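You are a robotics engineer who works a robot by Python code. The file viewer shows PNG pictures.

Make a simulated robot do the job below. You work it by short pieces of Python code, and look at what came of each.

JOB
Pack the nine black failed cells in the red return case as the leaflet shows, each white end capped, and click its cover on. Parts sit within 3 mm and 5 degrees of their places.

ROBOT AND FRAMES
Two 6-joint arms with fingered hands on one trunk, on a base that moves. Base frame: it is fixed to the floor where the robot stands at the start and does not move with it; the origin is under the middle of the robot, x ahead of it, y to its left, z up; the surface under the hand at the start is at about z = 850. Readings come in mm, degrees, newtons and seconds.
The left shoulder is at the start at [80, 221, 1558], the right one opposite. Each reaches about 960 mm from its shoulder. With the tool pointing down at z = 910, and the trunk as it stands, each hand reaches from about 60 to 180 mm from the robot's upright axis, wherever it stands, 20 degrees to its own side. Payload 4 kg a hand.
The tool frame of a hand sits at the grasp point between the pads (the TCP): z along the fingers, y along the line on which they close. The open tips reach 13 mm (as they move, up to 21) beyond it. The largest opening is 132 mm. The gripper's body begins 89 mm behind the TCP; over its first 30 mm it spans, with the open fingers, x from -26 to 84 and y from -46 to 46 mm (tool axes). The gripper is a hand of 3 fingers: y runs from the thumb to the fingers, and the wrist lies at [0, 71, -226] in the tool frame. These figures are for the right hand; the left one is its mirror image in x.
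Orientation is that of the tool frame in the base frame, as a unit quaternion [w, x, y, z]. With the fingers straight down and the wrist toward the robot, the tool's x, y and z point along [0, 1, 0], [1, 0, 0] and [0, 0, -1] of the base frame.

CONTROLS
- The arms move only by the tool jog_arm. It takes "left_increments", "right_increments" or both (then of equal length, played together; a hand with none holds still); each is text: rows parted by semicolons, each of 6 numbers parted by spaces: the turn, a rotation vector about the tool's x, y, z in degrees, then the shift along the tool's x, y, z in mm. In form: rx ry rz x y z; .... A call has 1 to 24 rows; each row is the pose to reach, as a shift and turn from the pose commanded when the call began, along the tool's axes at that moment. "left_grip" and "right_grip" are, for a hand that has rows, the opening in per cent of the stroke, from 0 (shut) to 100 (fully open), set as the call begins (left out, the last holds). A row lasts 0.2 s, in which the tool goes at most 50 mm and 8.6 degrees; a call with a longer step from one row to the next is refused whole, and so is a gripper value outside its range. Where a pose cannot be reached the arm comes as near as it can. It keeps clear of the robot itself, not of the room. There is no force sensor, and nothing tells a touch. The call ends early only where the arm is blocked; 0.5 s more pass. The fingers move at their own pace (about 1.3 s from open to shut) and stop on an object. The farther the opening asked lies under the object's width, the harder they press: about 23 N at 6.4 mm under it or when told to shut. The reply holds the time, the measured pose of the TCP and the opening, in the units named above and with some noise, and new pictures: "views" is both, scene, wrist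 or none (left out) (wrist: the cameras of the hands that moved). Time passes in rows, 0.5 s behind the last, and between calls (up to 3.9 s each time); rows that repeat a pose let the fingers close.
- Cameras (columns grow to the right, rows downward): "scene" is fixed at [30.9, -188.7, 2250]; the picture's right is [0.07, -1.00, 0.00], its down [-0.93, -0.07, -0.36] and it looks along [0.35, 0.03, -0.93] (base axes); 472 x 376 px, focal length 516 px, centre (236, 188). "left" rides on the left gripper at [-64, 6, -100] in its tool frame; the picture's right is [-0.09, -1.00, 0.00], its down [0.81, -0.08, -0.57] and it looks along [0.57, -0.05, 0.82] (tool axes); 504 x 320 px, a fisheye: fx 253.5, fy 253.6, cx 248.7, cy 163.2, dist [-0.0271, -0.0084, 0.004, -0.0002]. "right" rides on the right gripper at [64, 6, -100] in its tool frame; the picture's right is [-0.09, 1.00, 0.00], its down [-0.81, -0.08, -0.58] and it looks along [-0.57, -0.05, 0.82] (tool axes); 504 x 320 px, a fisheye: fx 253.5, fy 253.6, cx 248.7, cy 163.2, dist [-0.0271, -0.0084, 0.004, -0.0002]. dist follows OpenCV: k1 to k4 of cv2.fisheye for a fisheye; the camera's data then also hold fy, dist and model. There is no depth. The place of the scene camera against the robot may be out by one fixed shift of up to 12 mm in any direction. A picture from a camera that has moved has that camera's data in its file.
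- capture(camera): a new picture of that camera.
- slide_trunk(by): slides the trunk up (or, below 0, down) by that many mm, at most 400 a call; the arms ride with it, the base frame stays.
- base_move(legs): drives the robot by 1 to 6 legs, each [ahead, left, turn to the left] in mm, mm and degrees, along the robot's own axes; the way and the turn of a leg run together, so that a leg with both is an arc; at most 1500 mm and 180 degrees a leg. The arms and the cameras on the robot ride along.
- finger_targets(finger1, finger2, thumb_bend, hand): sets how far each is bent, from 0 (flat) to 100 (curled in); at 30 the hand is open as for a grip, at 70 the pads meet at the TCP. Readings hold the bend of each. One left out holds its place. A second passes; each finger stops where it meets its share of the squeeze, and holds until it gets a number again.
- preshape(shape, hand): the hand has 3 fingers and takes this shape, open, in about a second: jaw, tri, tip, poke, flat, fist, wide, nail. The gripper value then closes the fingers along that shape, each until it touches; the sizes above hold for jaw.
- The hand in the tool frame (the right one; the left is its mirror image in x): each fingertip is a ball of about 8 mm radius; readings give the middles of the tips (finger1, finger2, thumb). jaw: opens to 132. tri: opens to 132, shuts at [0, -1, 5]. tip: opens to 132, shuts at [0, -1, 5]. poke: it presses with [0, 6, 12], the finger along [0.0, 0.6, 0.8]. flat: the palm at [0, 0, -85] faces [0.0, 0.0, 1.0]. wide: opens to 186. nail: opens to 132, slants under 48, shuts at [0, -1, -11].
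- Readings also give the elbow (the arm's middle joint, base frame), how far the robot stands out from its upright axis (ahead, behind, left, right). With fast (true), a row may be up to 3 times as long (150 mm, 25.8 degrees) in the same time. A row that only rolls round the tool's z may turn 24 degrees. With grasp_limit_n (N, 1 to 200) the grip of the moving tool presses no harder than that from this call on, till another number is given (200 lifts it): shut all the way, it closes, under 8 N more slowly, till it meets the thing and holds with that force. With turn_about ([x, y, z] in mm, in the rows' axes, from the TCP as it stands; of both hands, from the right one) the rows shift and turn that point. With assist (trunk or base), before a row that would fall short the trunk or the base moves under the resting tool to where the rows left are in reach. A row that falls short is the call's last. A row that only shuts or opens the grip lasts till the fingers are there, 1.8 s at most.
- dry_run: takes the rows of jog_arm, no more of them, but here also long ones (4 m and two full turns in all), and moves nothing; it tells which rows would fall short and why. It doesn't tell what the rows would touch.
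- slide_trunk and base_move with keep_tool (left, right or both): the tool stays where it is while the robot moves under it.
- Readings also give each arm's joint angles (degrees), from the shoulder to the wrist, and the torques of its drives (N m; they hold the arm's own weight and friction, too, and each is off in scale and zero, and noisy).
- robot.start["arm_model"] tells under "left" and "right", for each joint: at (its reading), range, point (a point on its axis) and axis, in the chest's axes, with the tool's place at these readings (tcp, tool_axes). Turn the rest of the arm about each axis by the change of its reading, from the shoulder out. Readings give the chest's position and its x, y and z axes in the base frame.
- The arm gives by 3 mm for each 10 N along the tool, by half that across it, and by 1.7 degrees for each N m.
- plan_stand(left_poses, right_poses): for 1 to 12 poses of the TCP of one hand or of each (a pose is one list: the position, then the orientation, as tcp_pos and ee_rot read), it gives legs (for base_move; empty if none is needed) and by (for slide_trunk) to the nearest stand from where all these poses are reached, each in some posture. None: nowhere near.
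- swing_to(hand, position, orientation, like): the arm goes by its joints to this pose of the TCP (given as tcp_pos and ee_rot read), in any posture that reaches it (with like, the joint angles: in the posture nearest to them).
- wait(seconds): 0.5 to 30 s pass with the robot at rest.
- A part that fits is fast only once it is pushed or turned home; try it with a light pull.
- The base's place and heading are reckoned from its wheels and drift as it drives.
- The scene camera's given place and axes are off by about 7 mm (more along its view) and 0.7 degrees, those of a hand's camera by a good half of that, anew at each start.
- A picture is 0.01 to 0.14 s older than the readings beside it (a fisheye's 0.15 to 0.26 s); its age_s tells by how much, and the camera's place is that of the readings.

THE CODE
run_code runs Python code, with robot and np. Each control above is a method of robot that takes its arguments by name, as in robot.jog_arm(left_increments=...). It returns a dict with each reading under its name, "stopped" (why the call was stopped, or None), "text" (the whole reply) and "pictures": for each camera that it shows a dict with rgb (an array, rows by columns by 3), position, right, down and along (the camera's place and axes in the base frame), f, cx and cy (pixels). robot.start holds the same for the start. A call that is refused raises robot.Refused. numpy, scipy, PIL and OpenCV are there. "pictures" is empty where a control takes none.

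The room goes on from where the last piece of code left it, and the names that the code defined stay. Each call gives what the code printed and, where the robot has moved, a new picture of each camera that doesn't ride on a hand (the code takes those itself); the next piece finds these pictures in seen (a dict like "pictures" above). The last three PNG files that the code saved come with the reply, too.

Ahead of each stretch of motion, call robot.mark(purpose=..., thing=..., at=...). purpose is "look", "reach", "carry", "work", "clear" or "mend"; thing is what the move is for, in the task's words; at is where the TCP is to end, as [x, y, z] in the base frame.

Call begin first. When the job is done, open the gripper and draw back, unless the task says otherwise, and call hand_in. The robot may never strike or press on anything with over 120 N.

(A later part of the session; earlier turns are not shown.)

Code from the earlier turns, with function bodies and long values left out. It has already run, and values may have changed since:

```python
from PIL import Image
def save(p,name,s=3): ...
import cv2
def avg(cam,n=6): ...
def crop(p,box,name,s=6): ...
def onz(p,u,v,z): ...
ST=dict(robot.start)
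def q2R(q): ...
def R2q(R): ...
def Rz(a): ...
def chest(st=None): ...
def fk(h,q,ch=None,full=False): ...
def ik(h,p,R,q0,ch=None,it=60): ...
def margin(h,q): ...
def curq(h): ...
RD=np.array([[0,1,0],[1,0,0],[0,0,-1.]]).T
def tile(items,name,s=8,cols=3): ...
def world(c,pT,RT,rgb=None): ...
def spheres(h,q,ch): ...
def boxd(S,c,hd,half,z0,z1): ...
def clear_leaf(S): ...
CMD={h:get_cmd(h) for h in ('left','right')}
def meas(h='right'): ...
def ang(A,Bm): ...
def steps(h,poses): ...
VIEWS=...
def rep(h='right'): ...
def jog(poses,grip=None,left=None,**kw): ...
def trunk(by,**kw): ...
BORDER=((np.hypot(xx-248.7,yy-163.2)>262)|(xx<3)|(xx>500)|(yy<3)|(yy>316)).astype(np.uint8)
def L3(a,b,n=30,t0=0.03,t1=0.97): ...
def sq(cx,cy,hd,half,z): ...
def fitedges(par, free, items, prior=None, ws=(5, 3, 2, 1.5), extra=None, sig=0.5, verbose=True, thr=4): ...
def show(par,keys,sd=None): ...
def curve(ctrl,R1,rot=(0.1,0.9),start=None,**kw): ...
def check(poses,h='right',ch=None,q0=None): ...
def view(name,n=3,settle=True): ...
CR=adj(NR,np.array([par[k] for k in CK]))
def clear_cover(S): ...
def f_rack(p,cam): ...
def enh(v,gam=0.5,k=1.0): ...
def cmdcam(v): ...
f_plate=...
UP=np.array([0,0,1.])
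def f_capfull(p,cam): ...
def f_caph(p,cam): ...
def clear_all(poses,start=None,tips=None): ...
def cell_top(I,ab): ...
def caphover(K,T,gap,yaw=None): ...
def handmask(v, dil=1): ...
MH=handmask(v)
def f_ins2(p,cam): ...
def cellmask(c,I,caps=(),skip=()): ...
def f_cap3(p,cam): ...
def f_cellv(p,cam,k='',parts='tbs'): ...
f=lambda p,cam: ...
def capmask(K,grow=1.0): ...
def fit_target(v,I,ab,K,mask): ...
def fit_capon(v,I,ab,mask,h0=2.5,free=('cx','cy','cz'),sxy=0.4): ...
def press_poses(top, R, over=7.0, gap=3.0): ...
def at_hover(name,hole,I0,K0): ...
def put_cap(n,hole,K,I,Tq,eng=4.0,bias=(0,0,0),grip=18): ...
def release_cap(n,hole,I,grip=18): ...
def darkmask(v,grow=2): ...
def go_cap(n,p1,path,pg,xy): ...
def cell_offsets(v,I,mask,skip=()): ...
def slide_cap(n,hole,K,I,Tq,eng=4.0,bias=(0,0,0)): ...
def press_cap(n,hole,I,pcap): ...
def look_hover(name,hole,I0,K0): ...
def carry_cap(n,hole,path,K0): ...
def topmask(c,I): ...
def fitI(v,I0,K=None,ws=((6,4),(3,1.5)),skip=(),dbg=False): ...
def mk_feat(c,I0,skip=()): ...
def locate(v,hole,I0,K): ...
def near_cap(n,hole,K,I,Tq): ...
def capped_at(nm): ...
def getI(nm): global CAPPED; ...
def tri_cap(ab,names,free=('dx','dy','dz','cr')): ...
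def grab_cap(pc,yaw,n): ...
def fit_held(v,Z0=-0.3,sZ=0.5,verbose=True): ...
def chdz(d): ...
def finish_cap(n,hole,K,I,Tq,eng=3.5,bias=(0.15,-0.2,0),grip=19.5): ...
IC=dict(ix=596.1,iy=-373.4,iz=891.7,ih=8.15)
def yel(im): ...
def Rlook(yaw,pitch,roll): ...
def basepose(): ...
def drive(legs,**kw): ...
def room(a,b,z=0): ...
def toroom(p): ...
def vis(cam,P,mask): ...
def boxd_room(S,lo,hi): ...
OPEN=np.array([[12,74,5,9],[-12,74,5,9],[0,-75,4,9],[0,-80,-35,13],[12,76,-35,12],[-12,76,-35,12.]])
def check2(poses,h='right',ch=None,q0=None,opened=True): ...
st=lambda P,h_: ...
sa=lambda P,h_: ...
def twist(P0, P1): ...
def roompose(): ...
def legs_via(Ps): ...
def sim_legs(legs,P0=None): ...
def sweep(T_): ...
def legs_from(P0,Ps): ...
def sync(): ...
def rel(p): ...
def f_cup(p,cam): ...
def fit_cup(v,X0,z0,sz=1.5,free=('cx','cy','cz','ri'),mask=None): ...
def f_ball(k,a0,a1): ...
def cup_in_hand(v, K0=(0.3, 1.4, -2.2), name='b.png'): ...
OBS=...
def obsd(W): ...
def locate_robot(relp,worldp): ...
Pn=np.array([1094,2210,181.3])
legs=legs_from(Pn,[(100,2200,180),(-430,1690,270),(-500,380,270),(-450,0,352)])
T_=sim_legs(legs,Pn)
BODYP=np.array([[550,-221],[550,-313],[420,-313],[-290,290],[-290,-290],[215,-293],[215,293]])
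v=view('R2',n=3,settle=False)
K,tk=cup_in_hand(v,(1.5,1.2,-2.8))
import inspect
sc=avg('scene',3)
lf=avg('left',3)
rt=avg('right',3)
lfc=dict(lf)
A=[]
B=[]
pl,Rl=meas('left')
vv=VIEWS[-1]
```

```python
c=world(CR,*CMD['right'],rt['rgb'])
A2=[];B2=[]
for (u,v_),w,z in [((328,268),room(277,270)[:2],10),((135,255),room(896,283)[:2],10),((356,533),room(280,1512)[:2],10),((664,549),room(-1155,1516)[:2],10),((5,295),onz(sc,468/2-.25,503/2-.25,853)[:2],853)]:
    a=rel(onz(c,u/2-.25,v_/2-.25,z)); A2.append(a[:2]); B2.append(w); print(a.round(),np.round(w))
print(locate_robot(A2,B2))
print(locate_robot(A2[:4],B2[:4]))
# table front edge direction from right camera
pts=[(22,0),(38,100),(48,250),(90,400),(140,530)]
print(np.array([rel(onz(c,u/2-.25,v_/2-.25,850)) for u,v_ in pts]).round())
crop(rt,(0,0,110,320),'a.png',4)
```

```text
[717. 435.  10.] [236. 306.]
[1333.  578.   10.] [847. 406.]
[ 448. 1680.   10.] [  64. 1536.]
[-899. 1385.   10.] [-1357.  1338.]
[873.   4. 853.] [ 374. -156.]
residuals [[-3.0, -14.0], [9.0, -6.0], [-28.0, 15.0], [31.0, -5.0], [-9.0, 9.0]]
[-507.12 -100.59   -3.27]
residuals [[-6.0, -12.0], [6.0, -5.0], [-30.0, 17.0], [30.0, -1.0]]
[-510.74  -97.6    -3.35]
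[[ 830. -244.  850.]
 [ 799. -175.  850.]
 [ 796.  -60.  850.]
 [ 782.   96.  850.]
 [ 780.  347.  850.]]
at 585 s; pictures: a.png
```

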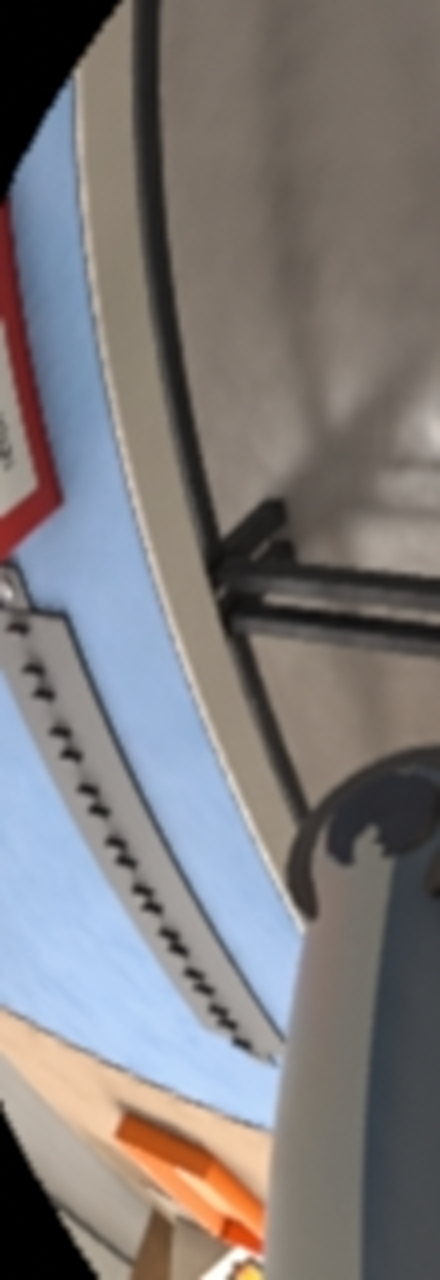

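```python
AL=np.radians(17.9); PC=np.array([-6.,0,3.0])
def pinchR(psi,th,be=0):
    d=np.array([np.cos(np.radians(psi)),np.sin(np.radians(psi)),0]); t=np.radians(th)
    z=-UP*np.cos(t)+d*np.sin(t); a=d*np.cos(t)+UP*np.sin(t); u=np.cross(z,a)
    return np.c_[a,u,z]@Rz(be)@Rz(-np.degrees(AL))
def pinchpose(C,psi,th,be=0): 
    R=pinchR(psi,th,be); return np.array(C,float)-R@PC,R
def chs(x,y,h,z): return np.array([x+4,y+2,z]),Rz(h)
print(np.round(pinchR(0,0),2)); 
def allsol(p,R,ch):
    out=[]
    for q0 in ([0,30,90,0,-90,90],[0,30,90,0,-90,-90],[0,30,90,60,-60,0],[0,30,90,-60,-60,0],[0,30,90,120,60,0],[0,30,90,-120,60,0],[0,30,90,0,-90,150],[0,30,90,0,-90,-150]):
        q,e=ik('right',p,R,q0,ch); q=(q+180)%360-180
        if e<0.5 and not any(np.abs(q-o).max()<2 for o in out): out.append(q)
    return out
def stroke(P0,psi,ch):
    best_=None
    p,R=pinchpose([*P0,862],psi,-12)
    for q in allsol(p,R,ch):
        m=[];cl=[];Q=[]
        for th in np.linspace(-12,76,9):
            p,R=pinchpose([*P0,862],psi,th); q,e=ik('right',p,R,q,ch); S=spheres('right',q,ch)
            m.append(min(margin('right',q).min(),100 if e<0.5 else -99)); cl.append(min(clear_cover(S),clear_leaf(S),boxd_room(S[-11:],(235,-965,770),(940,1600,862)),boxd(S,(596,-373),8.1,(64,64),850,932))); Q.append(q)
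        r=(round(min(m)),round(min(cl)),round(np.abs(np.diff(Q,axis=0)).max()),np.round(Q[0]).tolist(),np.round(Q[-1]).tolist())
        if best_ is None or r[0]>best_[0]: best_=r
    return best_
import itertools
for (bx,by,bz),psi,P0 in itertools.product([(0,0,1440),(-100,0,1400),(-100,100,1400),(-100,100,1300),(-200,100,1350)],[-20,0,20,45],[(560,20)]):
    print(bx,by,bz,psi,P0,stroke(P0,psi,chs(bx,by,0,bz)))
```

```text
[[ 0.95  0.31  0.  ]
 [ 0.31 -0.95  0.  ]
 [ 0.    0.   -1.  ]]
0 0 1440 -20 (560, 20) (12, 37, 35, [-16.0, 28.0, 60.0, 45.0, -85.0, 109.0], [-45.0, -0.0, 76.0, -67.0, -23.0, 160.0])
0 0 1440 0 (560, 20) (21, 37, 21, [-17.0, 35.0, 49.0, 44.0, -94.0, 93.0], [-33.0, -7.0, 83.0, 42.0, -11.0, 41.0])
0 0 1440 20 (560, 20) (14, 24, 23, [-19.0, 43.0, 34.0, 38.0, -101.0, 75.0], [-19.0, -7.0, 82.0, 72.0, -41.0, -0.0])
0 0 1440 45 (560, 20) None
-100 0 1400 -20 (560, 20) None
-100 0 1400 0 (560, 20) None
-100 0 1400 20 (560, 20) None
-100 0 1400 45 (560, 20) None
-100 100 1400 -20 (560, 20) (28, 37, 22, [-5.0, 47.0, 34.0, 45.0, -87.0, 96.0], [-23.0, 2.0, 80.0, -6.0, -15.0, 92.0])
-100 100 1400 0 (560, 20) None
-100 100 1400 20 (560, 20) None
-100 100 1400 45 (560, 20) None
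-100 100 1300 -20 (560, 20) (14, 32, 15, [-5.0, 44.0, 56.0, 46.0, -101.0, 110.0], [-23.0, 1.0, 98.0, -3.0, -32.0, 89.0])
-100 100 1300 0 (560, 20) (6, 32, 20, [-6.0, 51.0, 42.0, 43.0, -109.0, 92.0], [-11.0, -1.0, 101.0, 43.0, -43.0, 39.0])
-100 100 1300 20 (560, 20) (-3, 24, 29, [-9.0, 60.0, 25.0, 35.0, -114.0, 71.0], [-1.0, 3.0, 96.0, 61.0, -67.0, 16.0])
-100 100 1300 45 (560, 20) None
-200 100 1350 -20 (560, 20) None
-200 100 1350 0 (560, 20) None
-200 100 1350 20 (560, 20) None
-200 100 1350 45 (560, 20) None
at 585 s; pictures: none, as the robot has not moved
```

```python
print(OBS); print(BODYP.min(0),BODYP.max(0),len(BODYP)); print(robot.start['text'][:1800])
def vert(p,yaw,ch):
    R=Rz(yaw)@RD; s=allsol(np.array(p,float),R,ch)
    if not s: return None
    q=max(s,key=lambda q:margin('right',q).min()); return round(margin('right',q).min()),np.round(q).tolist()
T9=cell_top(IC,(1,-1)); print(T9)
for b in [(0,0,0,1440),(0,0,0,1400),(-30,0,0,1400),(-50,0,0,1400),(-30,50,0,1400),(0,0,8,1420),(-30,0,8,1400),(-30,0,15,1400)]:
    ch=chs(*b); print(b,'cell',vert(T9+[0,0,13],-171,ch),'knob',vert((382,-260,945),-171,ch),vert((382,-260,1045),-171,ch))
    for psi,P0 in itertools.product([-10,5,20],[(520,-20),(540,40)]): print('    ',psi,P0,stroke(P0,psi,ch))
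```

```text
), 'rear': ((-1900, -957), (-1110, 1560)), 'white': ((-1900, 2600), (-1170, 3800)), 'wall': ((-5000, -2000), (9000, -975)), 'desk': ((2950, 1100), (8000, 2100)), 'leaflet': ((680, -290), (900, 150))}
[-290 -313] [550 293] 7
t: 0.0
left_tcp_pos: [600.8, 220.7, 942.4]
left_ee_rot: [0.0, 0.707, 0.707, 0.0]
left_grip_width: 132.1
left_shape: jaw
left_bend: [30.0, 30.0, 30.0]
left_fingertips: [[-11.9, 73.9, 4.9], [11.4, 73.6, 4.6], [0.0, -75.7, 4.0]]
left_joint angles: [0.0, 38.8, 0.0, 37.2, 0.0, -115.8, 0.0]
left_joint torques: [-1.27, 20.96, -2.25, 6.78, 0.23, -0.36, 0.1]
left_elbow: [343.5, 221.3, 1287.6]
right_tcp_pos: [600.0, -220.2, 943.0]
right_ee_rot: [0.0, 0.707, 0.707, -0.001]
right_grip_width: 132.0
right_shape: jaw
right_bend: [30.0, 30.0, 30.0]
right_fingertips: [[12.7, 74.1, 5.8], [-12.0, 74.0, 5.5], [0.2, -75.4, 4.2]]
right_joint angles: [0.0, 38.8, 0.0, 37.3, 0.0, -115.9, 0.0]
right_joint torques: [-0.34, 23.25, -2.3, 5.87, 0.2, -0.63, -0.18]
right_elbow: [346.9, -220.1, 1291.5]
trunk travel left (down, up): [-811.0, 29.0]
robot x, y, heading: [1.6, -0.5, 0.0]
stands out: [726.0, 290.0, 293.0, 293.0]
chest position: [5.5, -0.9, 1558.7]
chest axes: [[1.0, 0.0, -0.0036], [0.0, 1.0, 0.0], [0.0036, 0.0, 1.0]]
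[ 636.74 -403.86  928.4 ]
(0, 0, 0, 1440) cell (24, [22.0, 24.0, 81.0, 20.0, -71.0, 148.0]) knob (13, [13.0, -20.0, 132.0, 14.0, -75.0, 159.0]) (3, [13.0, -12.0, 144.0, 14.0, -95.0, 164.0])
     -10 (520, -20) (19, 37, 39, [-14.0, 22.0, 70.0, 45.0, -96.0, 103.0], [-38.0, -13.0, 88.0, -40.0, -10.0, 128.0])
     -10 (540, 40) (26, 37, 41, [-19.0, 29.0, 59.0, 45.0, -89.0, 104.0], [-44.0, -4.0, 80.0, -55.0, -15.0, 144.0])
     5 (520, -20) (11, 37, 29, [-15.0, 26.0, 64.0, 43.0, -104.0, 92.0], [-26.0, -15.0, 90.0, 66.0, -20.0, 13.0])
     5 (540, 40) (19, 37, 26, [-20.0, 34.0, 51.0, 43.0, -96.0, 92.0], [-35.0, -8.0, 84.0, 52.0, -14.0, 30.0])
     20 (520, -20) (4, -8, 22, [-17.0, 29.0, 58.0, 39.0, -111.0, 80.0], [-14.0, -14.0, 89.0, 73.0, -46.0, -4.0])
     20 (540, 40) (13, 37, 24, [-22.0, 39.0, 42.0, 40.0, -102.0, 79.0], [-24.0, -8.0, 84.0, 72.0, -36.0, 2.0])
(0, 0, 0, 1400) cell (21, [22.0, 25.0, 86.0, 20.0, -77.0, 151.0]) knob (9, [13.0, -17.0, 138.0, 14.0, -83.0, 161.0]) (-1, [13.0, -6.0, 148.0, 14.0, -104.0, 167.0])
     -10 (520, -20) (14, 37, 24, [-14.0, 22.0, 77.0, 46.0, -101.0, 108.0], [-38.0, -14.0, 97.0, -24.0, -16.0, 112.0])
     -10 (540, 40) (21, 37, 27, [-19.0, 28.0, 67.0, 45.0, -94.0, 109.0], [-44.0, -6.0, 89.0, -38.0, -20.0, 127.0])
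     5 (520, -20) (6, 37, 21, [-15.0, 25.0, 71.0, 45.0, -109.0, 97.0], [-26.0, -17.0, 99.0, 52.0, -24.0, 28.0])
     5 (540, 40) (13, 37, 15, [-20.0, 32.0, 60.0, 44.0, -102.0, 97.0], [-35.0, -10.0, 93.0, 36.0, -19.0, 47.0])
     20 (520, -20) (-1, -8, 20, [-17.0, 29.0, 66.0, 41.0, -116.0, 85.0], [-14.0, -16.0, 98.0, 67.0, -48.0, 5.0])
     20 (540, 40) (6, 37, 21, [-22.0, 37.0, 52.0, 41.0, -109.0, 85.0], [-24.0, -10.0, 93.0, 64.0, -39.0, 12.0])
(-30, 0, 0, 1400) cell (21, [21.0, 29.0, 79.0, 19.0, -74.0, 151.0]) knob (9, [11.0, -13.0, 134.0, 13.0, -83.0, 163.0]) (4, [11.0, -2.0, 143.0, 13.0, -103.0, 167.0])
     -10 (520, -20) (16, 37, 17, [-13.0, 27.0, 69.0, 45.0, -99.0, 105.0], [-35.0, -11.0, 93.0, -12.0, -15.0, 99.0])
     -10 (540, 40) (23, 37, 25, [-18.0, 34.0, 58.0, 45.0, -92.0, 106.0], [-41.0, -3.0, 86.0, -31.0, -18.0, 119.0])
     5 (520, -20) (8, 37, 21, [-14.0, 31.0, 62.0, 44.0, -107.0, 94.0], [-24.0, -13.0, 95.0, 54.0, -26.0, 26.0])
     5 (540, 40) (16, 37, 18, [-19.0, 39.0, 49.0, 44.0, -99.0, 93.0], [-32.0, -6.0, 89.0, 41.0, -21.0, 41.0])
     20 (520, -20) (1, -8, 20, [-16.0, 34.0, 56.0, 40.0, -114.0, 81.0], [-12.0, -11.0, 94.0, 67.0, -49.0, 5.0])
     20 (540, 40) (10, 37, 22, [-21.0, 44.0, 38.0, 40.0, -105.0, 80.0], [-22.0, -6.0, 89.0, 64.0, -41.0, 11.0])
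(-50, 0, 0, 1400) cell (21, [20.0, 33.0, 74.0, 19.0, -71.0, 151.0]) knob (9, [10.0, -9.0, 131.0, 12.0, -83.0, 163.0]) (4, [10.0, 1.0, 140.0, 13.0, -103.0, 168.0])
     -10 (520, -20) (17, 37, 15, [-12.0, 30.0, 63.0, 45.0, -98.0, 103.0], [-33.0, -8.0, 91.0, -5.0, -15.0, 91.0])
     -10 (540, 40) (25, 37, 23, [-18.0, 38.0, 50.0, 45.0, -90.0, 103.0], [-39.0, -1.0, 83.0, -25.0, -17.0, 113.0])
     5 (520, -20) (10, 37, 21, [-14.0, 35.0, 56.0, 43.0, -105.0, 91.0], [-22.0, -10.0, 93.0, 55.0, -28.0, 24.0])
     5 (540, 40) (19, 37, 21, [-19.0, 44.0, 39.0, 43.0, -96.0, 90.0], [-30.0, -4.0, 86.0, 44.0, -22.0, 37.0])
     20 (520, -20) (4, -8, 19, [-16.0, 39.0, 48.0, 39.0, -111.0, 79.0], [-12.0, -8.0, 91.0, 67.0, -50.0, 5.0])
     20 (540, 40) (13, 37, 32, [-20.0, 53.0, 21.0, 38.0, -98.0, 74.0], [-21.0, -3.0, 86.0, 65.0, -42.0, 10.0])
(-30, 50, 0, 1400) cell (27, [25.0, 33.0, 74.0, 22.0, -73.0, 145.0]) knob (15, [21.0, -10.0, 132.0, 19.0, -86.0, 154.0]) (6, [21.0, 0.0, 141.0, 19.0, -105.0, 161.0])
     -10 (520, -20) (12, 37, 16, [-8.0, 25.0, 72.0, 45.0, -103.0, 102.0], [-26.0, -15.0, 97.0, 18.0, -15.0, 66.0])
     -10 (540, 40) (18, 37, 16, [-13.0, 31.0, 62.0, 45.0, -97.0, 104.0], [-34.0, -8.0, 90.0, -10.0, -15.0, 97.0])
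     5 (520, -20) (4, 37, 22, [-9.0, 29.0, 66.0, 43.0, -111.0, 91.0], [-14.0, -16.0, 97.0, 62.0, -34.0, 15.0])
     5 (540, 40) (11, 37, 21, [-15.0, 35.0, 55.0, 43.0, -104.0, 92.0], [-24.0, -10.0, 92.0, 53.0, -26.0, 27.0])
     20 (520, -20) (-3, -8, 18, [-11.0, 32.0, 60.0, 39.0, -118.0, 78.0], [-3.0, -12.0, 95.0, 69.0, -58.0, 1.0])
     20 (540, 40) (5, 37, 20, [-17.0, 40.0, 47.0, 39.0, -110.0, 79.0], [-13.0, -8.0, 91.0, 67.0, -49.0, 6.0])
(0, 0, 8, 1420) cell (24, [33.0, 21.0, 89.0, 21.0, -76.0, 148.0]) knob (9, [26.0, -23.0, 138.0, 17.0, -79.0, 155.0]) (-3, [26.0, -13.0, 150.0, -163.0, 100.0, -18.0])
     -10 (520, -20) (15, 37, 35, [-5.0, 16.0, 81.0, 45.0, -100.0, 107.0], [-32.0, -18.0, 96.0, -39.0, -13.0, 127.0])
     -10 (540, 40) (21, 37, 34, [-11.0, 22.0, 73.0, 45.0, -94.0, 109.0], [-39.0, -10.0, 89.0, -50.0, -19.0, 140.0])
     5 (520, -20) (6, 37, 26, [-7.0, 20.0, 76.0, 44.0, -109.0, 96.0], [-19.0, -21.0, 98.0, 61.0, -21.0, 19.0])
     5 (540, 40) (13, 37, 18, [-12.0, 26.0, 66.0, 44.0, -102.0, 98.0], [-28.0, -14.0, 93.0, 40.0, -15.0, 43.0])
     20 (520, -20) (-1, -8, 21, [-9.0, 23.0, 72.0, 41.0, -116.0, 85.0], [-4.0, -20.0, 97.0, 71.0, -47.0, -1.0])
     20 (540, 40) (5, 37, 23, [-14.0, 30.0, 60.0, 41.0, -110.0, 86.0], [-16.0, -14.0, 93.0, 68.0, -37.0, 6.0])
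(-30, 0, 8, 1400) cell (23, [31.0, 26.0, 85.0, 21.0, -77.0, 149.0]) knob (10, [24.0, -17.0, 137.0, 16.0, -83.0, 159.0]) (-1, [24.0, -6.0, 148.0, -164.0, 104.0, -15.0])
     -10 (520, -20) (13, 37, 21, [-4.0, 21.0, 78.0, 46.0, -102.0, 107.0], [-28.0, -16.0, 98.0, -18.0, -15.0, 105.0])
     -10 (540, 40) (20, 37, 26, [-10.0, 27.0, 68.0, 45.0, -95.0, 109.0], [-35.0, -8.0, 90.0, -35.0, -19.0, 123.0])
     5 (520, -20) (5, 37, 22, [-6.0, 25.0, 72.0, 44.0, -110.0, 96.0], [-16.0, -18.0, 99.0, 55.0, -26.0, 24.0])
     5 (540, 40) (12, 37, 17, [-11.0, 32.0, 61.0, 44.0, -103.0, 97.0], [-25.0, -11.0, 94.0, 40.0, -20.0, 42.0])
     20 (520, -20) (-2, -8, 20, [-8.0, 28.0, 67.0, 41.0, -117.0, 84.0], [-3.0, -16.0, 98.0, 68.0, -50.0, 4.0])
     20 (540, 40) (5, 37, 21, [-13.0, 36.0, 54.0, 41.0, -110.0, 85.0], [-14.0, -11.0, 93.0, 64.0, -41.0, 11.0])
(-30, 0, 15, 1400) cell (25, [41.0, 23.0, 89.0, 22.0, -79.0, 147.0]) knob (7, [36.0, -20.0, 140.0, 19.0, -84.0, 154.0]) (-3, [36.0, -8.0, 150.0, -161.0, 105.0, -19.0])
     -10 (520, -20) (11, 37, 24, [4.0, 17.0, 84.0, 46.0, -104.0, 108.0], [-22.0, -20.0, 101.0, -21.0, -14.0, 109.0])
     -10 (540, 40) (17, 37, 28, [-2.0, 22.0, 76.0, 45.0, -98.0, 110.0], [-29.0, -12.0, 94.0, -38.0, -19.0, 127.0])
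     5 (520, -20) (3, 37, 23, [2.0, 20.0, 79.0, 45.0, -112.0, 97.0], [-8.0, -22.0, 102.0, 58.0, -26.0, 21.0])
     5 (540, 40) (9, 37, 17, [-4.0, 26.0, 70.0, 45.0, -106.0, 99.0], [-18.0, -15.0, 97.0, 41.0, -19.0, 42.0])
     20 (520, -20) (-5, -8, 20, [0.0, 23.0, 75.0, 42.0, -120.0, 86.0], [6.0, -20.0, 101.0, 69.0, -52.0, 1.0])
     20 (540, 40) (2, 37, 21, [-5.0, 30.0, 64.0, 42.0, -113.0, 87.0], [-6.0, -15.0, 97.0, 65.0, -42.0, 9.0])
at 585 s; pictures: none, as the robot has not moved
```

```python
RAW=dict(ST); XF=[0.0,np.zeros(3)]
def applyxf():
    a,t=XF; R=Rz(a)
    for k,v in RAW.items(): ST[k]=v
    for h in ('left','right'):
        ST[h+'_tcp_pos']=(R@np.array(RAW[h+'_tcp_pos'])+t).round(2).tolist(); ST[h+'_elbow']=(R@np.array(RAW[h+'_elbow'])+t).round(1).tolist()
        ST[h+'_ee_rot']=np.array(R2q(R@q2R(RAW[h+'_ee_rot']))).tolist()
    b=RAW['robot x, y, heading']; ST['robot x, y, heading']=[*(R@[b[0],b[1],0]+t)[:2].round(1),round(b[2]+a,2)]
    ST['chest position']=(R@np.array(RAW['chest position'])+t).round(2).tolist(); ST['chest axes']=(np.array(RAW['chest axes'])@R.T).tolist()
def upd(r):
    for k,v in r.items():
        if k!='pictures': RAW[k]=v
    applyxf()
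    if r.get('stopped'): print('STOPPED',r['stopped'])
def shiftframe(a,t):
    # new = Rz(a) old + t
    R=Rz(a); t=np.array(t,float); XF[0]+=a; XF[1]=R@XF[1]+t
    for h in CMD: CMD[h]=(R@CMD[h][0]+t,R@CMD[h][1])
    applyxf()
def setbase(x,y,h):
    b,h0=basepose(); a=h-h0; shiftframe(a,np.array([x,y,0])-Rz(a)@b)
setbase(-499,-100,-3.3); print(basepose(),meas()[0],CMD['right'][0],ang(meas()[1],CMD['right'][1])); print(fk('right',curq('right'))[0],fk('left',curq('left'))[0],meas('left')[0])
leg=twist((-499,-100,-3.3),(-40,0,0)); print(leg)
# clearance of both arms along the way
b0,h0=basepose(); cp,cR=chest()
for s in np.linspace(0,1,8):
    b=b0+(np.array([-40,0,0])-b0)*s; h=h0*(1-s); ch=(b+Rz(h-h0)@(cp-b0),Rz(h-h0)@cR); o=[]
    for hnd in ('left','right'):
        S=spheres(hnd,curq(hnd),ch)
        S=np.vstack([S,np.c_[OPEN[:,:3]@fk(hnd,curq(hnd),ch)[1].T+fk(hnd,curq(hnd),ch)[0],OPEN[:,3]]])
        o+=[round(clear_cover(S)),round(clear_leaf(S)),round(boxd_room(S,(235,-965,770),(940,1600,862)))]
    print(b.round(),o)
# left arm with the trunk 60 lower
ch=chs(-40,0,0,1400); S=spheres('left',curq('left'),ch); pl,Rl=fk('left',curq('left'),ch); S=np.vstack([S,np.c_[OPEN[:,:3]@Rl.T+pl,OPEN[:,3]]]); print(clear_leaf(S),S[:,0].max(),S[:,1].min(),pl)
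P0=np.array([540.,30]); 
for z in (1463,1405): print(z,vert([*P0,864],-67,chs(-40,0,0,z)),vert([*P0,930],-67,chs(-40,0,0,z)),stroke(P0,5,chs(-40,0,0,z)))
```

```text
(array([-499., -100.,    0.]), -3.3) [ -11.83 -346.56  999.5 ] [ -11.83 -346.56  999.5 ] [0. 0. 0.]
[ -15.89 -345.05  999.96] [ 133.58   84.91 1236.87] [ 137.73   84.37 1236.3 ]
[456.0, 113.0, 3.3]
[-499. -100.    0.] [411, 650, 310, 269, 690, 254]
[-433.  -86.    0.] [401, 593, 294, 202, 622, 198]
[-368.  -71.    0.] [402, 536, 292, 139, 555, 151]
[-302.  -57.    0.] [410, 479, 292, 84, 488, 126]
[-237.  -43.    0.] [418, 423, 279, 50, 422, 125]
[-171.  -29.    0.] [430, 366, 235, 37, 358, 125]
[-106.  -14.    0.] [431, 310, 200, 33, 296, 124]
[-40.   0.   0.] [420, 253, 177, 31, 237, 124]
222.06990330031624 603.8813616366291 152.1033831273932 [ 581.58  217.66 1175.36]
1463 (27, [-19.0, 30.0, 54.0, 40.0, -88.0, 84.0]) (18, [-19.0, 29.0, 67.0, 40.0, -97.0, 91.0]) None
1405 (19, [-19.0, 29.0, 66.0, 40.0, -96.0, 90.0]) (11, [-19.0, 30.0, 76.0, 42.0, -104.0, 97.0]) (17, 37, 20, [-18.0, 41.0, 44.0, 43.0, -98.0, 91.0], [-29.0, -6.0, 88.0, 47.0, -22.0, 34.0])
at 585 s; pictures: none, as the robot has not moved
```

```python
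robot.mark(purpose='mend',thing='yellow cap 9',at=[460.0,-221.0,1000.0])
r=drive([leg])
v=view('R3',settle=False); K,it=cup_in_hand(v,(1.9,0.7,-2.3)); tile([it],'b.png',6,1); save(v,'a.png',2)
```

```text
base [-41.1   6.4] 0.3 stands out [654.0, 290.0, 293.0, 310.0]
t 588.1 tcp [ 459.94 -214.29  998.4 ] meas-cmd [-0.65 -5.21 -1.1 ] [ 0.02 -0.16 -0.01] w 15.9 q [  5.1  -0.2 120.   18.9 -84.  154.3] chest 1462.6
edges [(50, 0.14)]
X 2.41, Y 0.61, Z -3.59
X 2.39(0.17), Y 0.67(0.07), Z -3.39(0.30), rx 1.37(0.80), ry -1.27(0.55)
[[12.2, 15.3, 5.2], [-11.9, 14.6, 5.5], [0.9, -16.3, 3.8]] 15.9
at 588 s; pictures: scene, b.png, a.png
```

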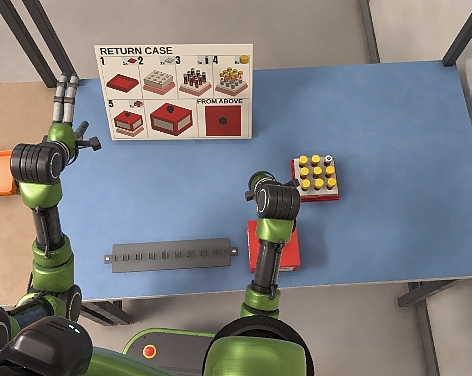

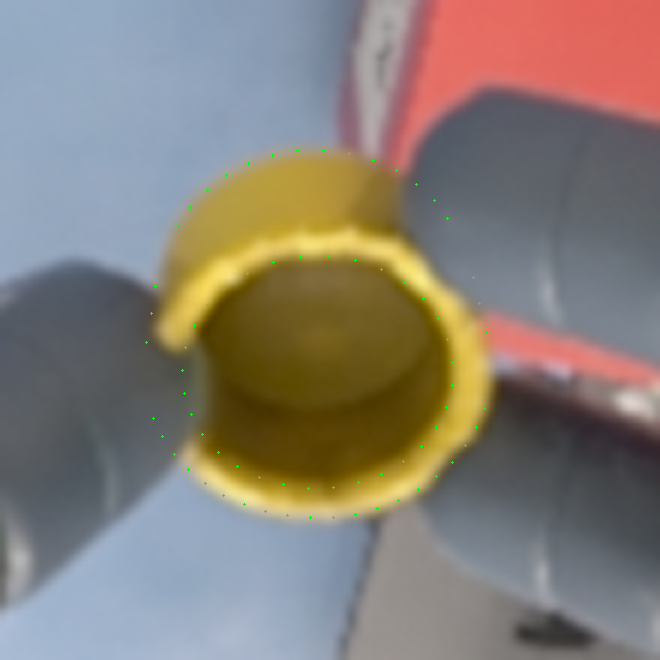

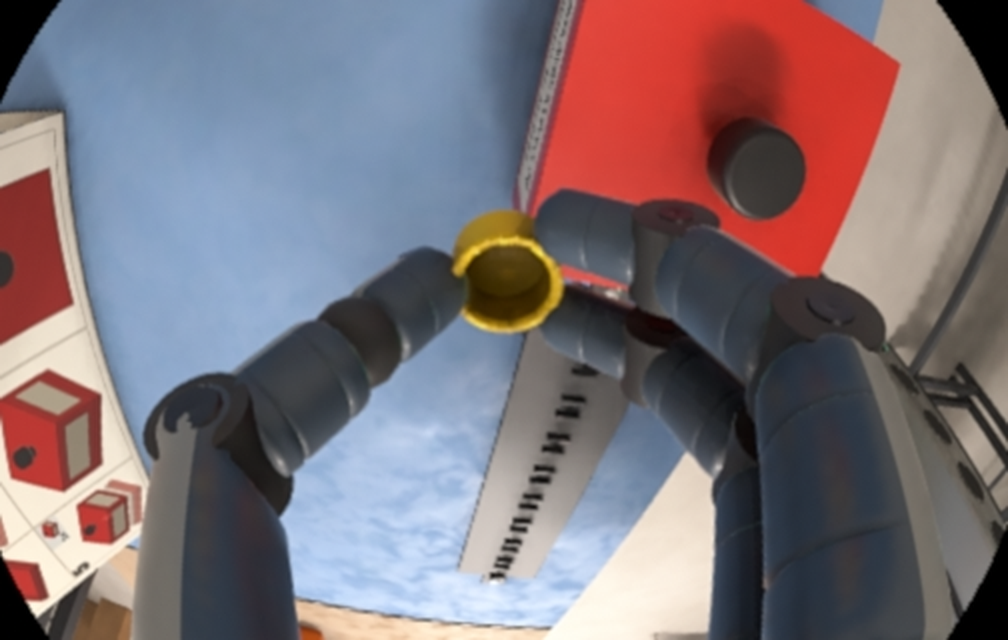

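```python
p_,R_=meas(); CMD['right']=(np.array([p_[0],p_[1],CMD['right'][0][2]-0.6]),Rz(np.degrees(np.arctan2(R_[1,0],R_[0,0]))-90)@RD); CMD['left']=meas('left'); v['cmd']=CMD['right']; rep()
c=cmdcam(v)
for u,w_,z in [(899,65,926),(536,209,926),(757,178,953),(458,572,853),(536,580,853),(497,579,856),(64,113,853)]: print((u,w_),onz(c,u/2-.25,w_/2-.25,z).round(1))
print(np.round(sq(382.3,-260.2,8.3,64,926),1))
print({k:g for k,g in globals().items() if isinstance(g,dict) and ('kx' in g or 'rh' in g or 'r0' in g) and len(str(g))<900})
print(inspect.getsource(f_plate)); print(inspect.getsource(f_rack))
```

```text
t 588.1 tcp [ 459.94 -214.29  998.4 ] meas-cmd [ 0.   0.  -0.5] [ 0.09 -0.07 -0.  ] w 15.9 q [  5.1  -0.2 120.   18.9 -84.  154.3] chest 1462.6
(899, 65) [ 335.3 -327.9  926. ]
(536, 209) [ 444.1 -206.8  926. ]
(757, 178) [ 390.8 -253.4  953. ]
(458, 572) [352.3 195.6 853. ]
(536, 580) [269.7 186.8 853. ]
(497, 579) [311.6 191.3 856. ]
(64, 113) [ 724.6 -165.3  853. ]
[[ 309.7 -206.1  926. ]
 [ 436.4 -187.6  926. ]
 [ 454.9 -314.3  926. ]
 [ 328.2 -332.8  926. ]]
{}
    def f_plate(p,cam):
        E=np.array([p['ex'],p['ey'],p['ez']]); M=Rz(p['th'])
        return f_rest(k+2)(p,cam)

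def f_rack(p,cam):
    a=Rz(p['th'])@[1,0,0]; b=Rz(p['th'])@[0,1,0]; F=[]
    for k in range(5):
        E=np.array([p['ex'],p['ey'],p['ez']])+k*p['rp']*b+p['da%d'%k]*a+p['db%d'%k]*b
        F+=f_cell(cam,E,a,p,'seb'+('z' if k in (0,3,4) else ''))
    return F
at 588 s; pictures: none, as the robot has not moved
```

```python
def f_covtop(p,cam):
    hi=sq(p['kx'],p['ky'],p['kh'],p['kw'],p['kt'])
    return [L3(hi[0],hi[1],20),L3(hi[1],hi[2],30),L3(hi[2],hi[3],30),L3(hi[3],hi[0],30)]
m=np.maximum(np.maximum(MH,cv2.dilate(MH,np.ones((9,9),np.uint8))),BORDER)
p=dict(kx=389.8,ky=-255,kh=8.3,kw=64,kt=926)
p,inf,sd=fitedges(p,['kx','ky','kh','kw'],[(v['rgb'],m,lambda p:c,f_covtop)],{},ws=(5,3,2),thr=8); show(p,['kx','ky','kh','kw','kt'],sd)
tile([(v,(220,0,480,200),[inf[0]['U'][inf[0]['ok']]])],'a.png',4,1)
e=np.array([onz(c,u/2-.25,w_/2-.25,853) for u,w_ in [(458,572),(491,451),(524,334)]]); print(e, np.degrees(np.arctan2(*(e[0]-e[2])[[1,0]]))-90)
e=np.array([onz(sc,u/2-.25,w_/2-.25,853) for u,w_ in [(225,489),(459,476),(224,546),(461,531),(215,518),(468,503)]]); print(e, np.degrees(np.arctan2(*(e[0]-e[1])[[1,0]]))-90)
```

```text
edges [(49, 0.05)]
kx 389.22(0.09), ky -254.41(0.19), kh 8.92(0.16), kw 65.10(0.08), kt 926.00
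[[ 352.28  195.61  853.  ]
 [ 387.37   -1.94  853.  ]
 [ 404.65 -106.49  853.  ]] 9.834499965700402
[[ 368.75  182.04  853.  ]
 [ 411.04 -140.74  853.  ]
 [ 289.62  170.81  853.  ]
 [ 333.77 -149.5   853.  ]
 [ 327.15  189.29  853.  ]
 [ 373.54 -156.13  853.  ]] 7.4631346668495695
at 588 s; pictures: a.png
```

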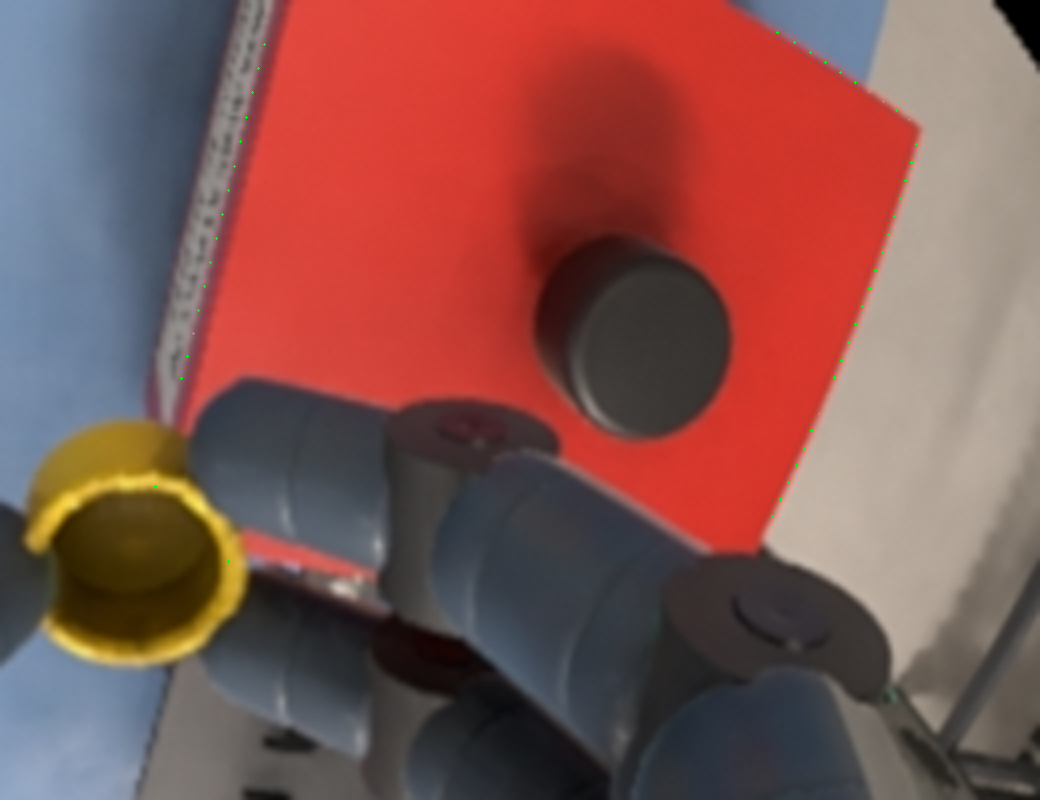

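```python
shiftframe(-1.0,np.array([382.3,-260.2,0])-Rz(-1.0)@[388.7,-254.2,0]); print(basepose(),CMD['right'][0])
YF=5+17.9-90
Rv=Rz(YF)@RD; pH=np.r_[P0,864+58+16]-Rv@[2.4,0.6,0]
path=curve([CMD['right'][0]+[40,90,0],pH+[-10,-50,25],pH],Rv,vmax=40,wmax=8.2,rot=(0.0,0.95))
o,q=check(path); print(len(path),steps('right',path)); print(o.round(0)[::2],q)
```

```text
(array([-42.9,   7.9,   0. ]), -0.7) [ 454.23 -221.54  998.9 ]
15 (np.float64(27.165405754997415), np.float64(7.589166904532541))
[[ 458. -213.  999.   17.    0.   59.  277.  137.]
 [ 478. -164.  995.   22.    0.   63.  257.  133.]
 [ 492. -126.  988.   29.    0.   79.  244.  126.]
 [ 503.  -94.  981.   25.    0.   95.  230.  119.]
 [ 512.  -65.  973.   21.    0.  115.  209.  111.]
 [ 521.  -34.  964.   16.    0.  140.  191.  102.]
 [ 532.    4.  949.   14.    0.  168.  173.   87.]
 [ 538.   30.  938.   16.    0.  176.  160.   76.]] [-19.09  29.22  68.42  40.48 -98.74  91.74]
at 588 s; pictures: none, as the robot has not moved
```

```python
robot.mark(purpose='mend',thing='yellow cap 9',at=[float(P0[0]),float(P0[1]),864.0])
jog(path); trunk(-58)
v=view('T0',settle=False); K,it=cup_in_hand(v,(2.4,0.6,-3.3)); tile([it],'b.png',6,1); save(v,'a.png',2)
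```

```text
t 591.7 tcp [538.02  31.74 937.9 ] meas-cmd [ 0.46  2.12 -0.1 ] [ 0.11  0.01 -0.12] w 15.9 q [-19.5  28.4  70.3  40.6 -99.   92.6] chest 1463.7
t 592.9 tcp [537.99  31.64 880.2 ] meas-cmd [0.43 2.02 0.2 ] [ 0.23  0.02 -0.12] w 15.9 q [-19.5  28.4  70.3  40.7 -99.   92.5] chest 1403.8
edges [(52, 0.16)]
X 2.47, Y 0.64, Z -3.02
X 2.16(0.20), Y 0.64(0.07), Z -2.36(0.33), rx 1.27(0.93), ry -1.69(0.55)
[[12.2, 15.3, 5.2], [-11.9, 14.6, 5.5], [0.9, -16.3, 3.8]] 15.9
at 593 s; pictures: scene, b.png, a.png
```

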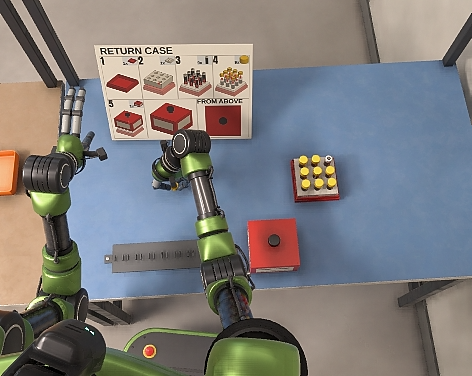

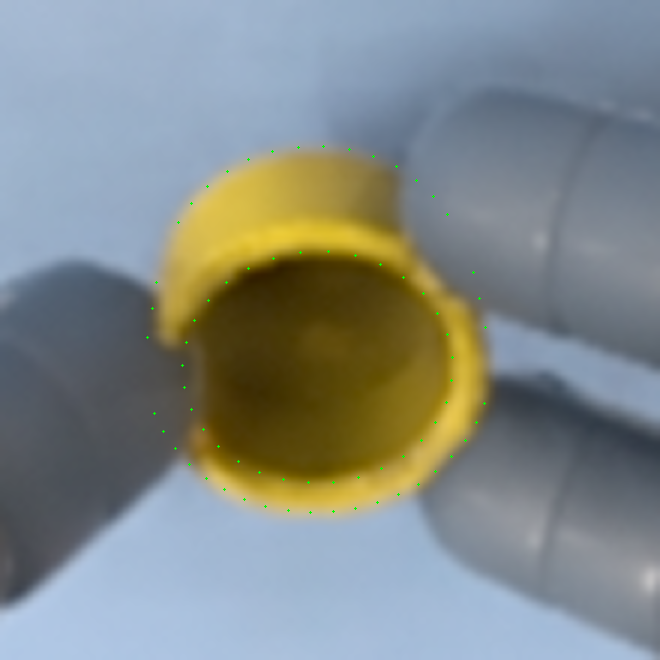

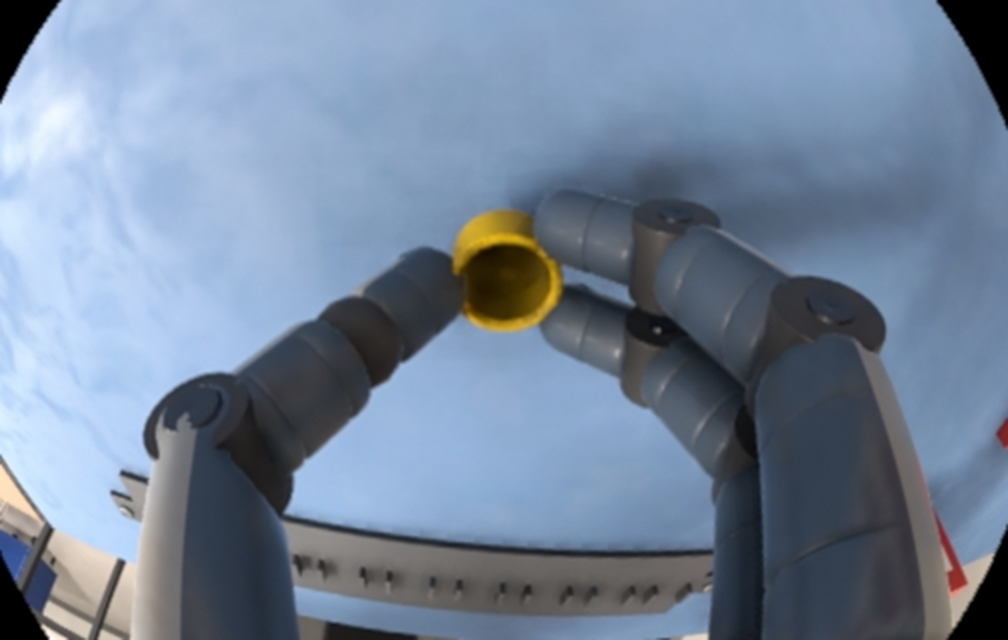

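```python
p0,R0=CMD['right']
jog([(p0-[0,0,d],R0) for d in (4,9.5,13.5,15.5,16.0)])
v=view('T1'); K,it1=cup_in_hand(v,(2.4,0.6,-3.0))
jog([CMD['right']],grip=27)
v=view('T2'); print(v['tips'].tolist(),v['w'])
X0=CMD['right'][0]+CMD['right'][1]@[K['X'],K['Y'],K['Z']]; print(X0)
pc,inf=fit_cup(v,X0,866.5,sz=3)
tile([it1,(enh(v,0.7),(200,80,310,190),[inf[0]['U']])],'b.png',5,2); save(v,'a.png',2)
```

```text
t 594.2 tcp [537.21  31.02 865.8 ] meas-cmd [-0.35  1.4   1.8 ] [ 0.24 -0.1  -0.01] w 16.0 q [-19.5  28.2  67.9  40.4 -97.   90.8] chest 1404.5
edges [(51, 0.14)]
X 1.84, Y 0.59, Z -3.07
X 2.39(0.18), Y 0.56(0.07), Z -3.35(0.31), rx 0.27(0.95), ry -3.25(0.56)
[[12.2, 15.3, 5.2], [-11.9, 14.6, 5.5], [0.9, -16.3, 3.8]] 15.7
t 597.0 tcp [537.84  30.65 865.2 ] meas-cmd [0.28 1.03 1.2 ] [ 0.24 -0.1  -0.01] w 36.5 q [-19.5  28.1  68.   40.5 -96.9  90.8] chest 1404.5
[[12.6, 25.2, 5.2], [-11.5, 25.4, 5.3], [-0.1, -26.9, 4.9]] 36.5
[539.48  29.79 867.07]
edges [(66, 0.3)]
cx 540.44(0.20), cy 29.84(0.08), cz 867.68(0.36), ri 9.08(0.06)
at 597 s; pictures: scene, b.png, a.png
```

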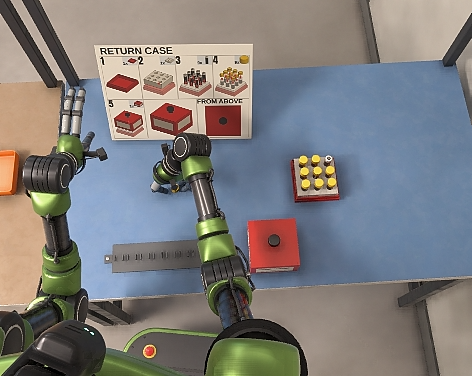

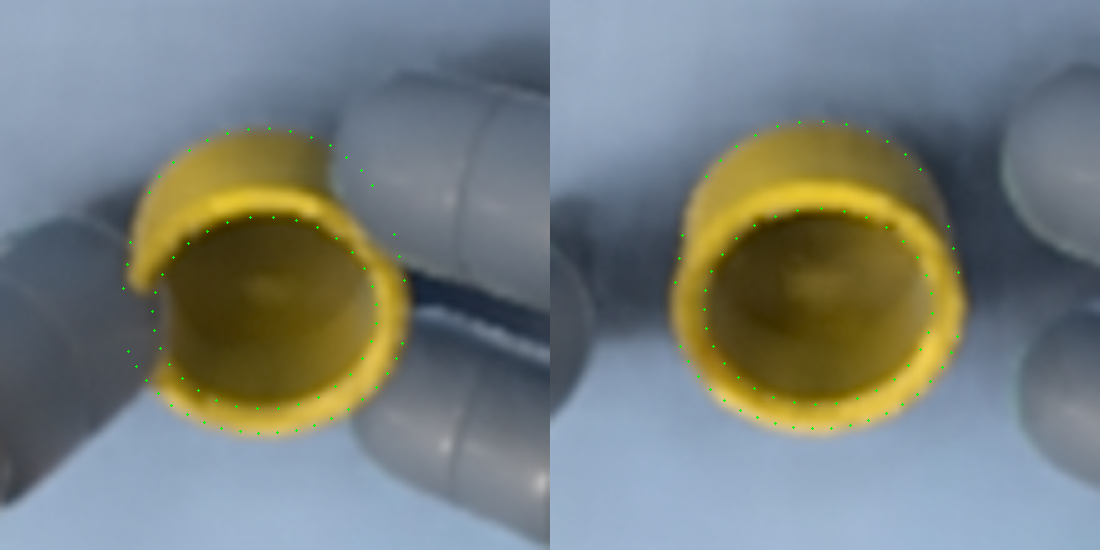

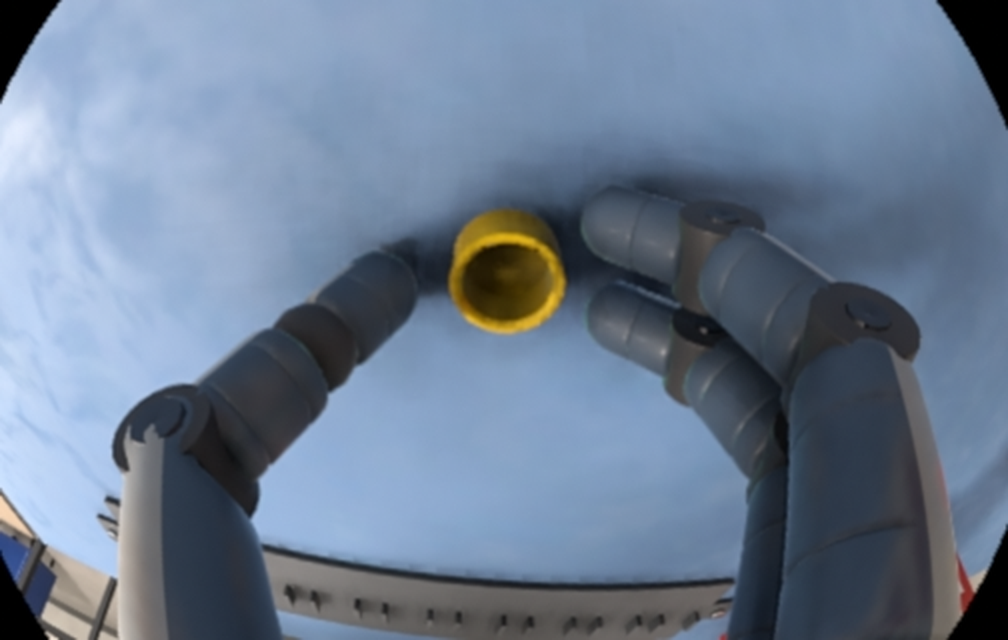

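```python
def fit_balls(v,arcs,d0=(0,0,-2.7),r=8.0,free=('dx','dy','dz'),mask=None,ws=(4,2,1.2),prior=None):
    tips=v['tips']
    def f(p,cam):
        F=[]
        for k,(a0,a1) in arcs.items():
            B=tips[k]+[p['dx'],p['dy'],p['dz']]; F+=f_ball('',a0,a1)(dict(x=B[0],y=B[1],z=B[2],r=p['r']),cam)
        return F
    p,inf,sd=fitedges(dict(dx=d0[0],dy=d0[1],dz=d0[2],r=r),list(free),[(v['rgb'],BORDER if mask is None else mask,lambda p:CR,f)],prior or {},ws=ws,thr=3); show(p,['dx','dy','dz','r'],sd); return p,inf
v=VIEWS[-1]
arcs={0:(120,280),1:(130,290),2:(-100,40)}
pb,infb=fit_balls(v,arcs); pb2,infb2=fit_balls(v,arcs,free=('dx','dy','dz','r'))
tile([(enh(v,0.7),(170,80,340,190),[infb[0]['U'],infb2[0]['U']])],'a.png',6,1)
c=cmdcam(v); print('cap rim in tool',CMD['right'][1].T@(np.array([pc['cx'],pc['cy'],pc['cz']])-CMD['right'][0]))
for z in (865.5,866.5,867.5,868.5):
    p_,i_=fit_cup(v,[pc['cx'],pc['cy']],z,sz=0.01,free=('cx','cy','cr','ri')); print(z,CMD['right'][1].T@(np.array([p_['cx'],p_['cy'],p_['cz']])-CMD['right'][0]))
```

```text
edges [(52, 0.25)]
dx 0.05(0.19), dy 0.44(0.05), dz -3.23(0.28), r 8.00
edges [(51, 0.26)]
dx -0.78(0.25), dy 0.34(0.06), dz -1.92(0.49), r 7.78(0.08)
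cap rim in tool [ 2.74  0.92 -3.68]
edges [(66, 0.27)]
cx 539.24(0.06), cy 29.40(0.05), cr 11.90(0.05), ri 9.31(0.05)
865.5 [ 1.46  0.86 -1.5 ]
edges [(66, 0.29)]
cx 539.79(0.06), cy 29.60(0.05), cr 11.75(0.05), ri 9.20(0.05)
866.5 [ 2.05  0.89 -2.5 ]
edges [(66, 0.32)]
cx 540.34(0.06), cy 29.80(0.05), cr 11.61(0.05), ri 9.10(0.05)
867.5 [ 2.64  0.92 -3.5 ]
edges [(66, 0.33)]
cx 540.90(0.06), cy 30.00(0.05), cr 11.46(0.05), ri 8.99(0.05)
868.5 [ 3.22  0.95 -4.5 ]
at 597 s; pictures: a.png
```

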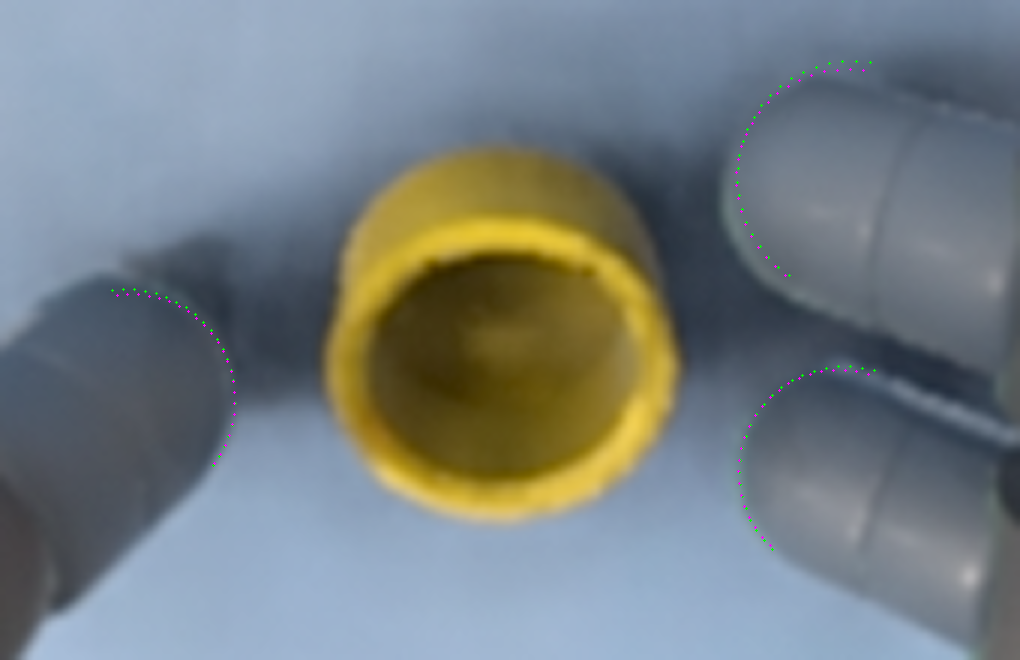

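```python
def fit_ball1(v,k,arc,z,r=8.0,d0=(0,0),free=('x','y'),ws=(4,2,1.2)):
    t=v['tips'][k]
    p,inf,sd=fitedges(dict(x=t[0]+d0[0],y=t[1]+d0[1],z=z,r=r),list(free),[(v['rgb'],BORDER,lambda p:CR,f_ball('',*arc))],{},ws=ws,thr=3,verbose=False); print(k,t,end=' -> '); show(p,['x','y','z','r'],sd); return p,inf
pts=[]
for z in (2.3,5.0):
  for k,arc,d0 in [(0,(110,270),(-1.3,-0.5)),(1,(130,280),(0,0)),(2,(-110,40),(0,0))]:
    p_,i_=fit_ball1(v,k,arc,z,d0=(d0[0]-0.6*(z-2.3),d0[1]),free=('x','y','r'),ws=(2.5,1.5,1.2)); pts.append(i_[0]['U'])
tile([(enh(v,0.6,1.1),(170,80,340,190),[np.vstack(pts[:3])])],'a.png',6,1)
```

```text
0 [12.6 25.2  5.2] -> x 11.50(0.09), y 24.66(0.20), z 2.30, r 8.02(0.15)
1 [-11.5  25.4   5.3] -> x -11.67(0.16), y 26.12(0.24), z 2.30, r 8.19(0.21)
2 [ -0.1 -26.9   4.9] -> x 0.18(0.15), y -27.24(0.22), z 2.30, r 8.69(0.18)
0 [12.6 25.2  5.2] -> x 10.25(0.09), y 25.28(0.21), z 5.00, r 8.26(0.16)
1 [-11.5  25.4   5.3] -> x -13.54(0.16), y 26.33(0.33), z 5.00, r 8.05(0.27)
2 [ -0.1 -26.9   4.9] -> x -1.40(0.15), y -28.14(0.23), z 5.00, r 8.94(0.18)
at 597 s; pictures: a.png
```

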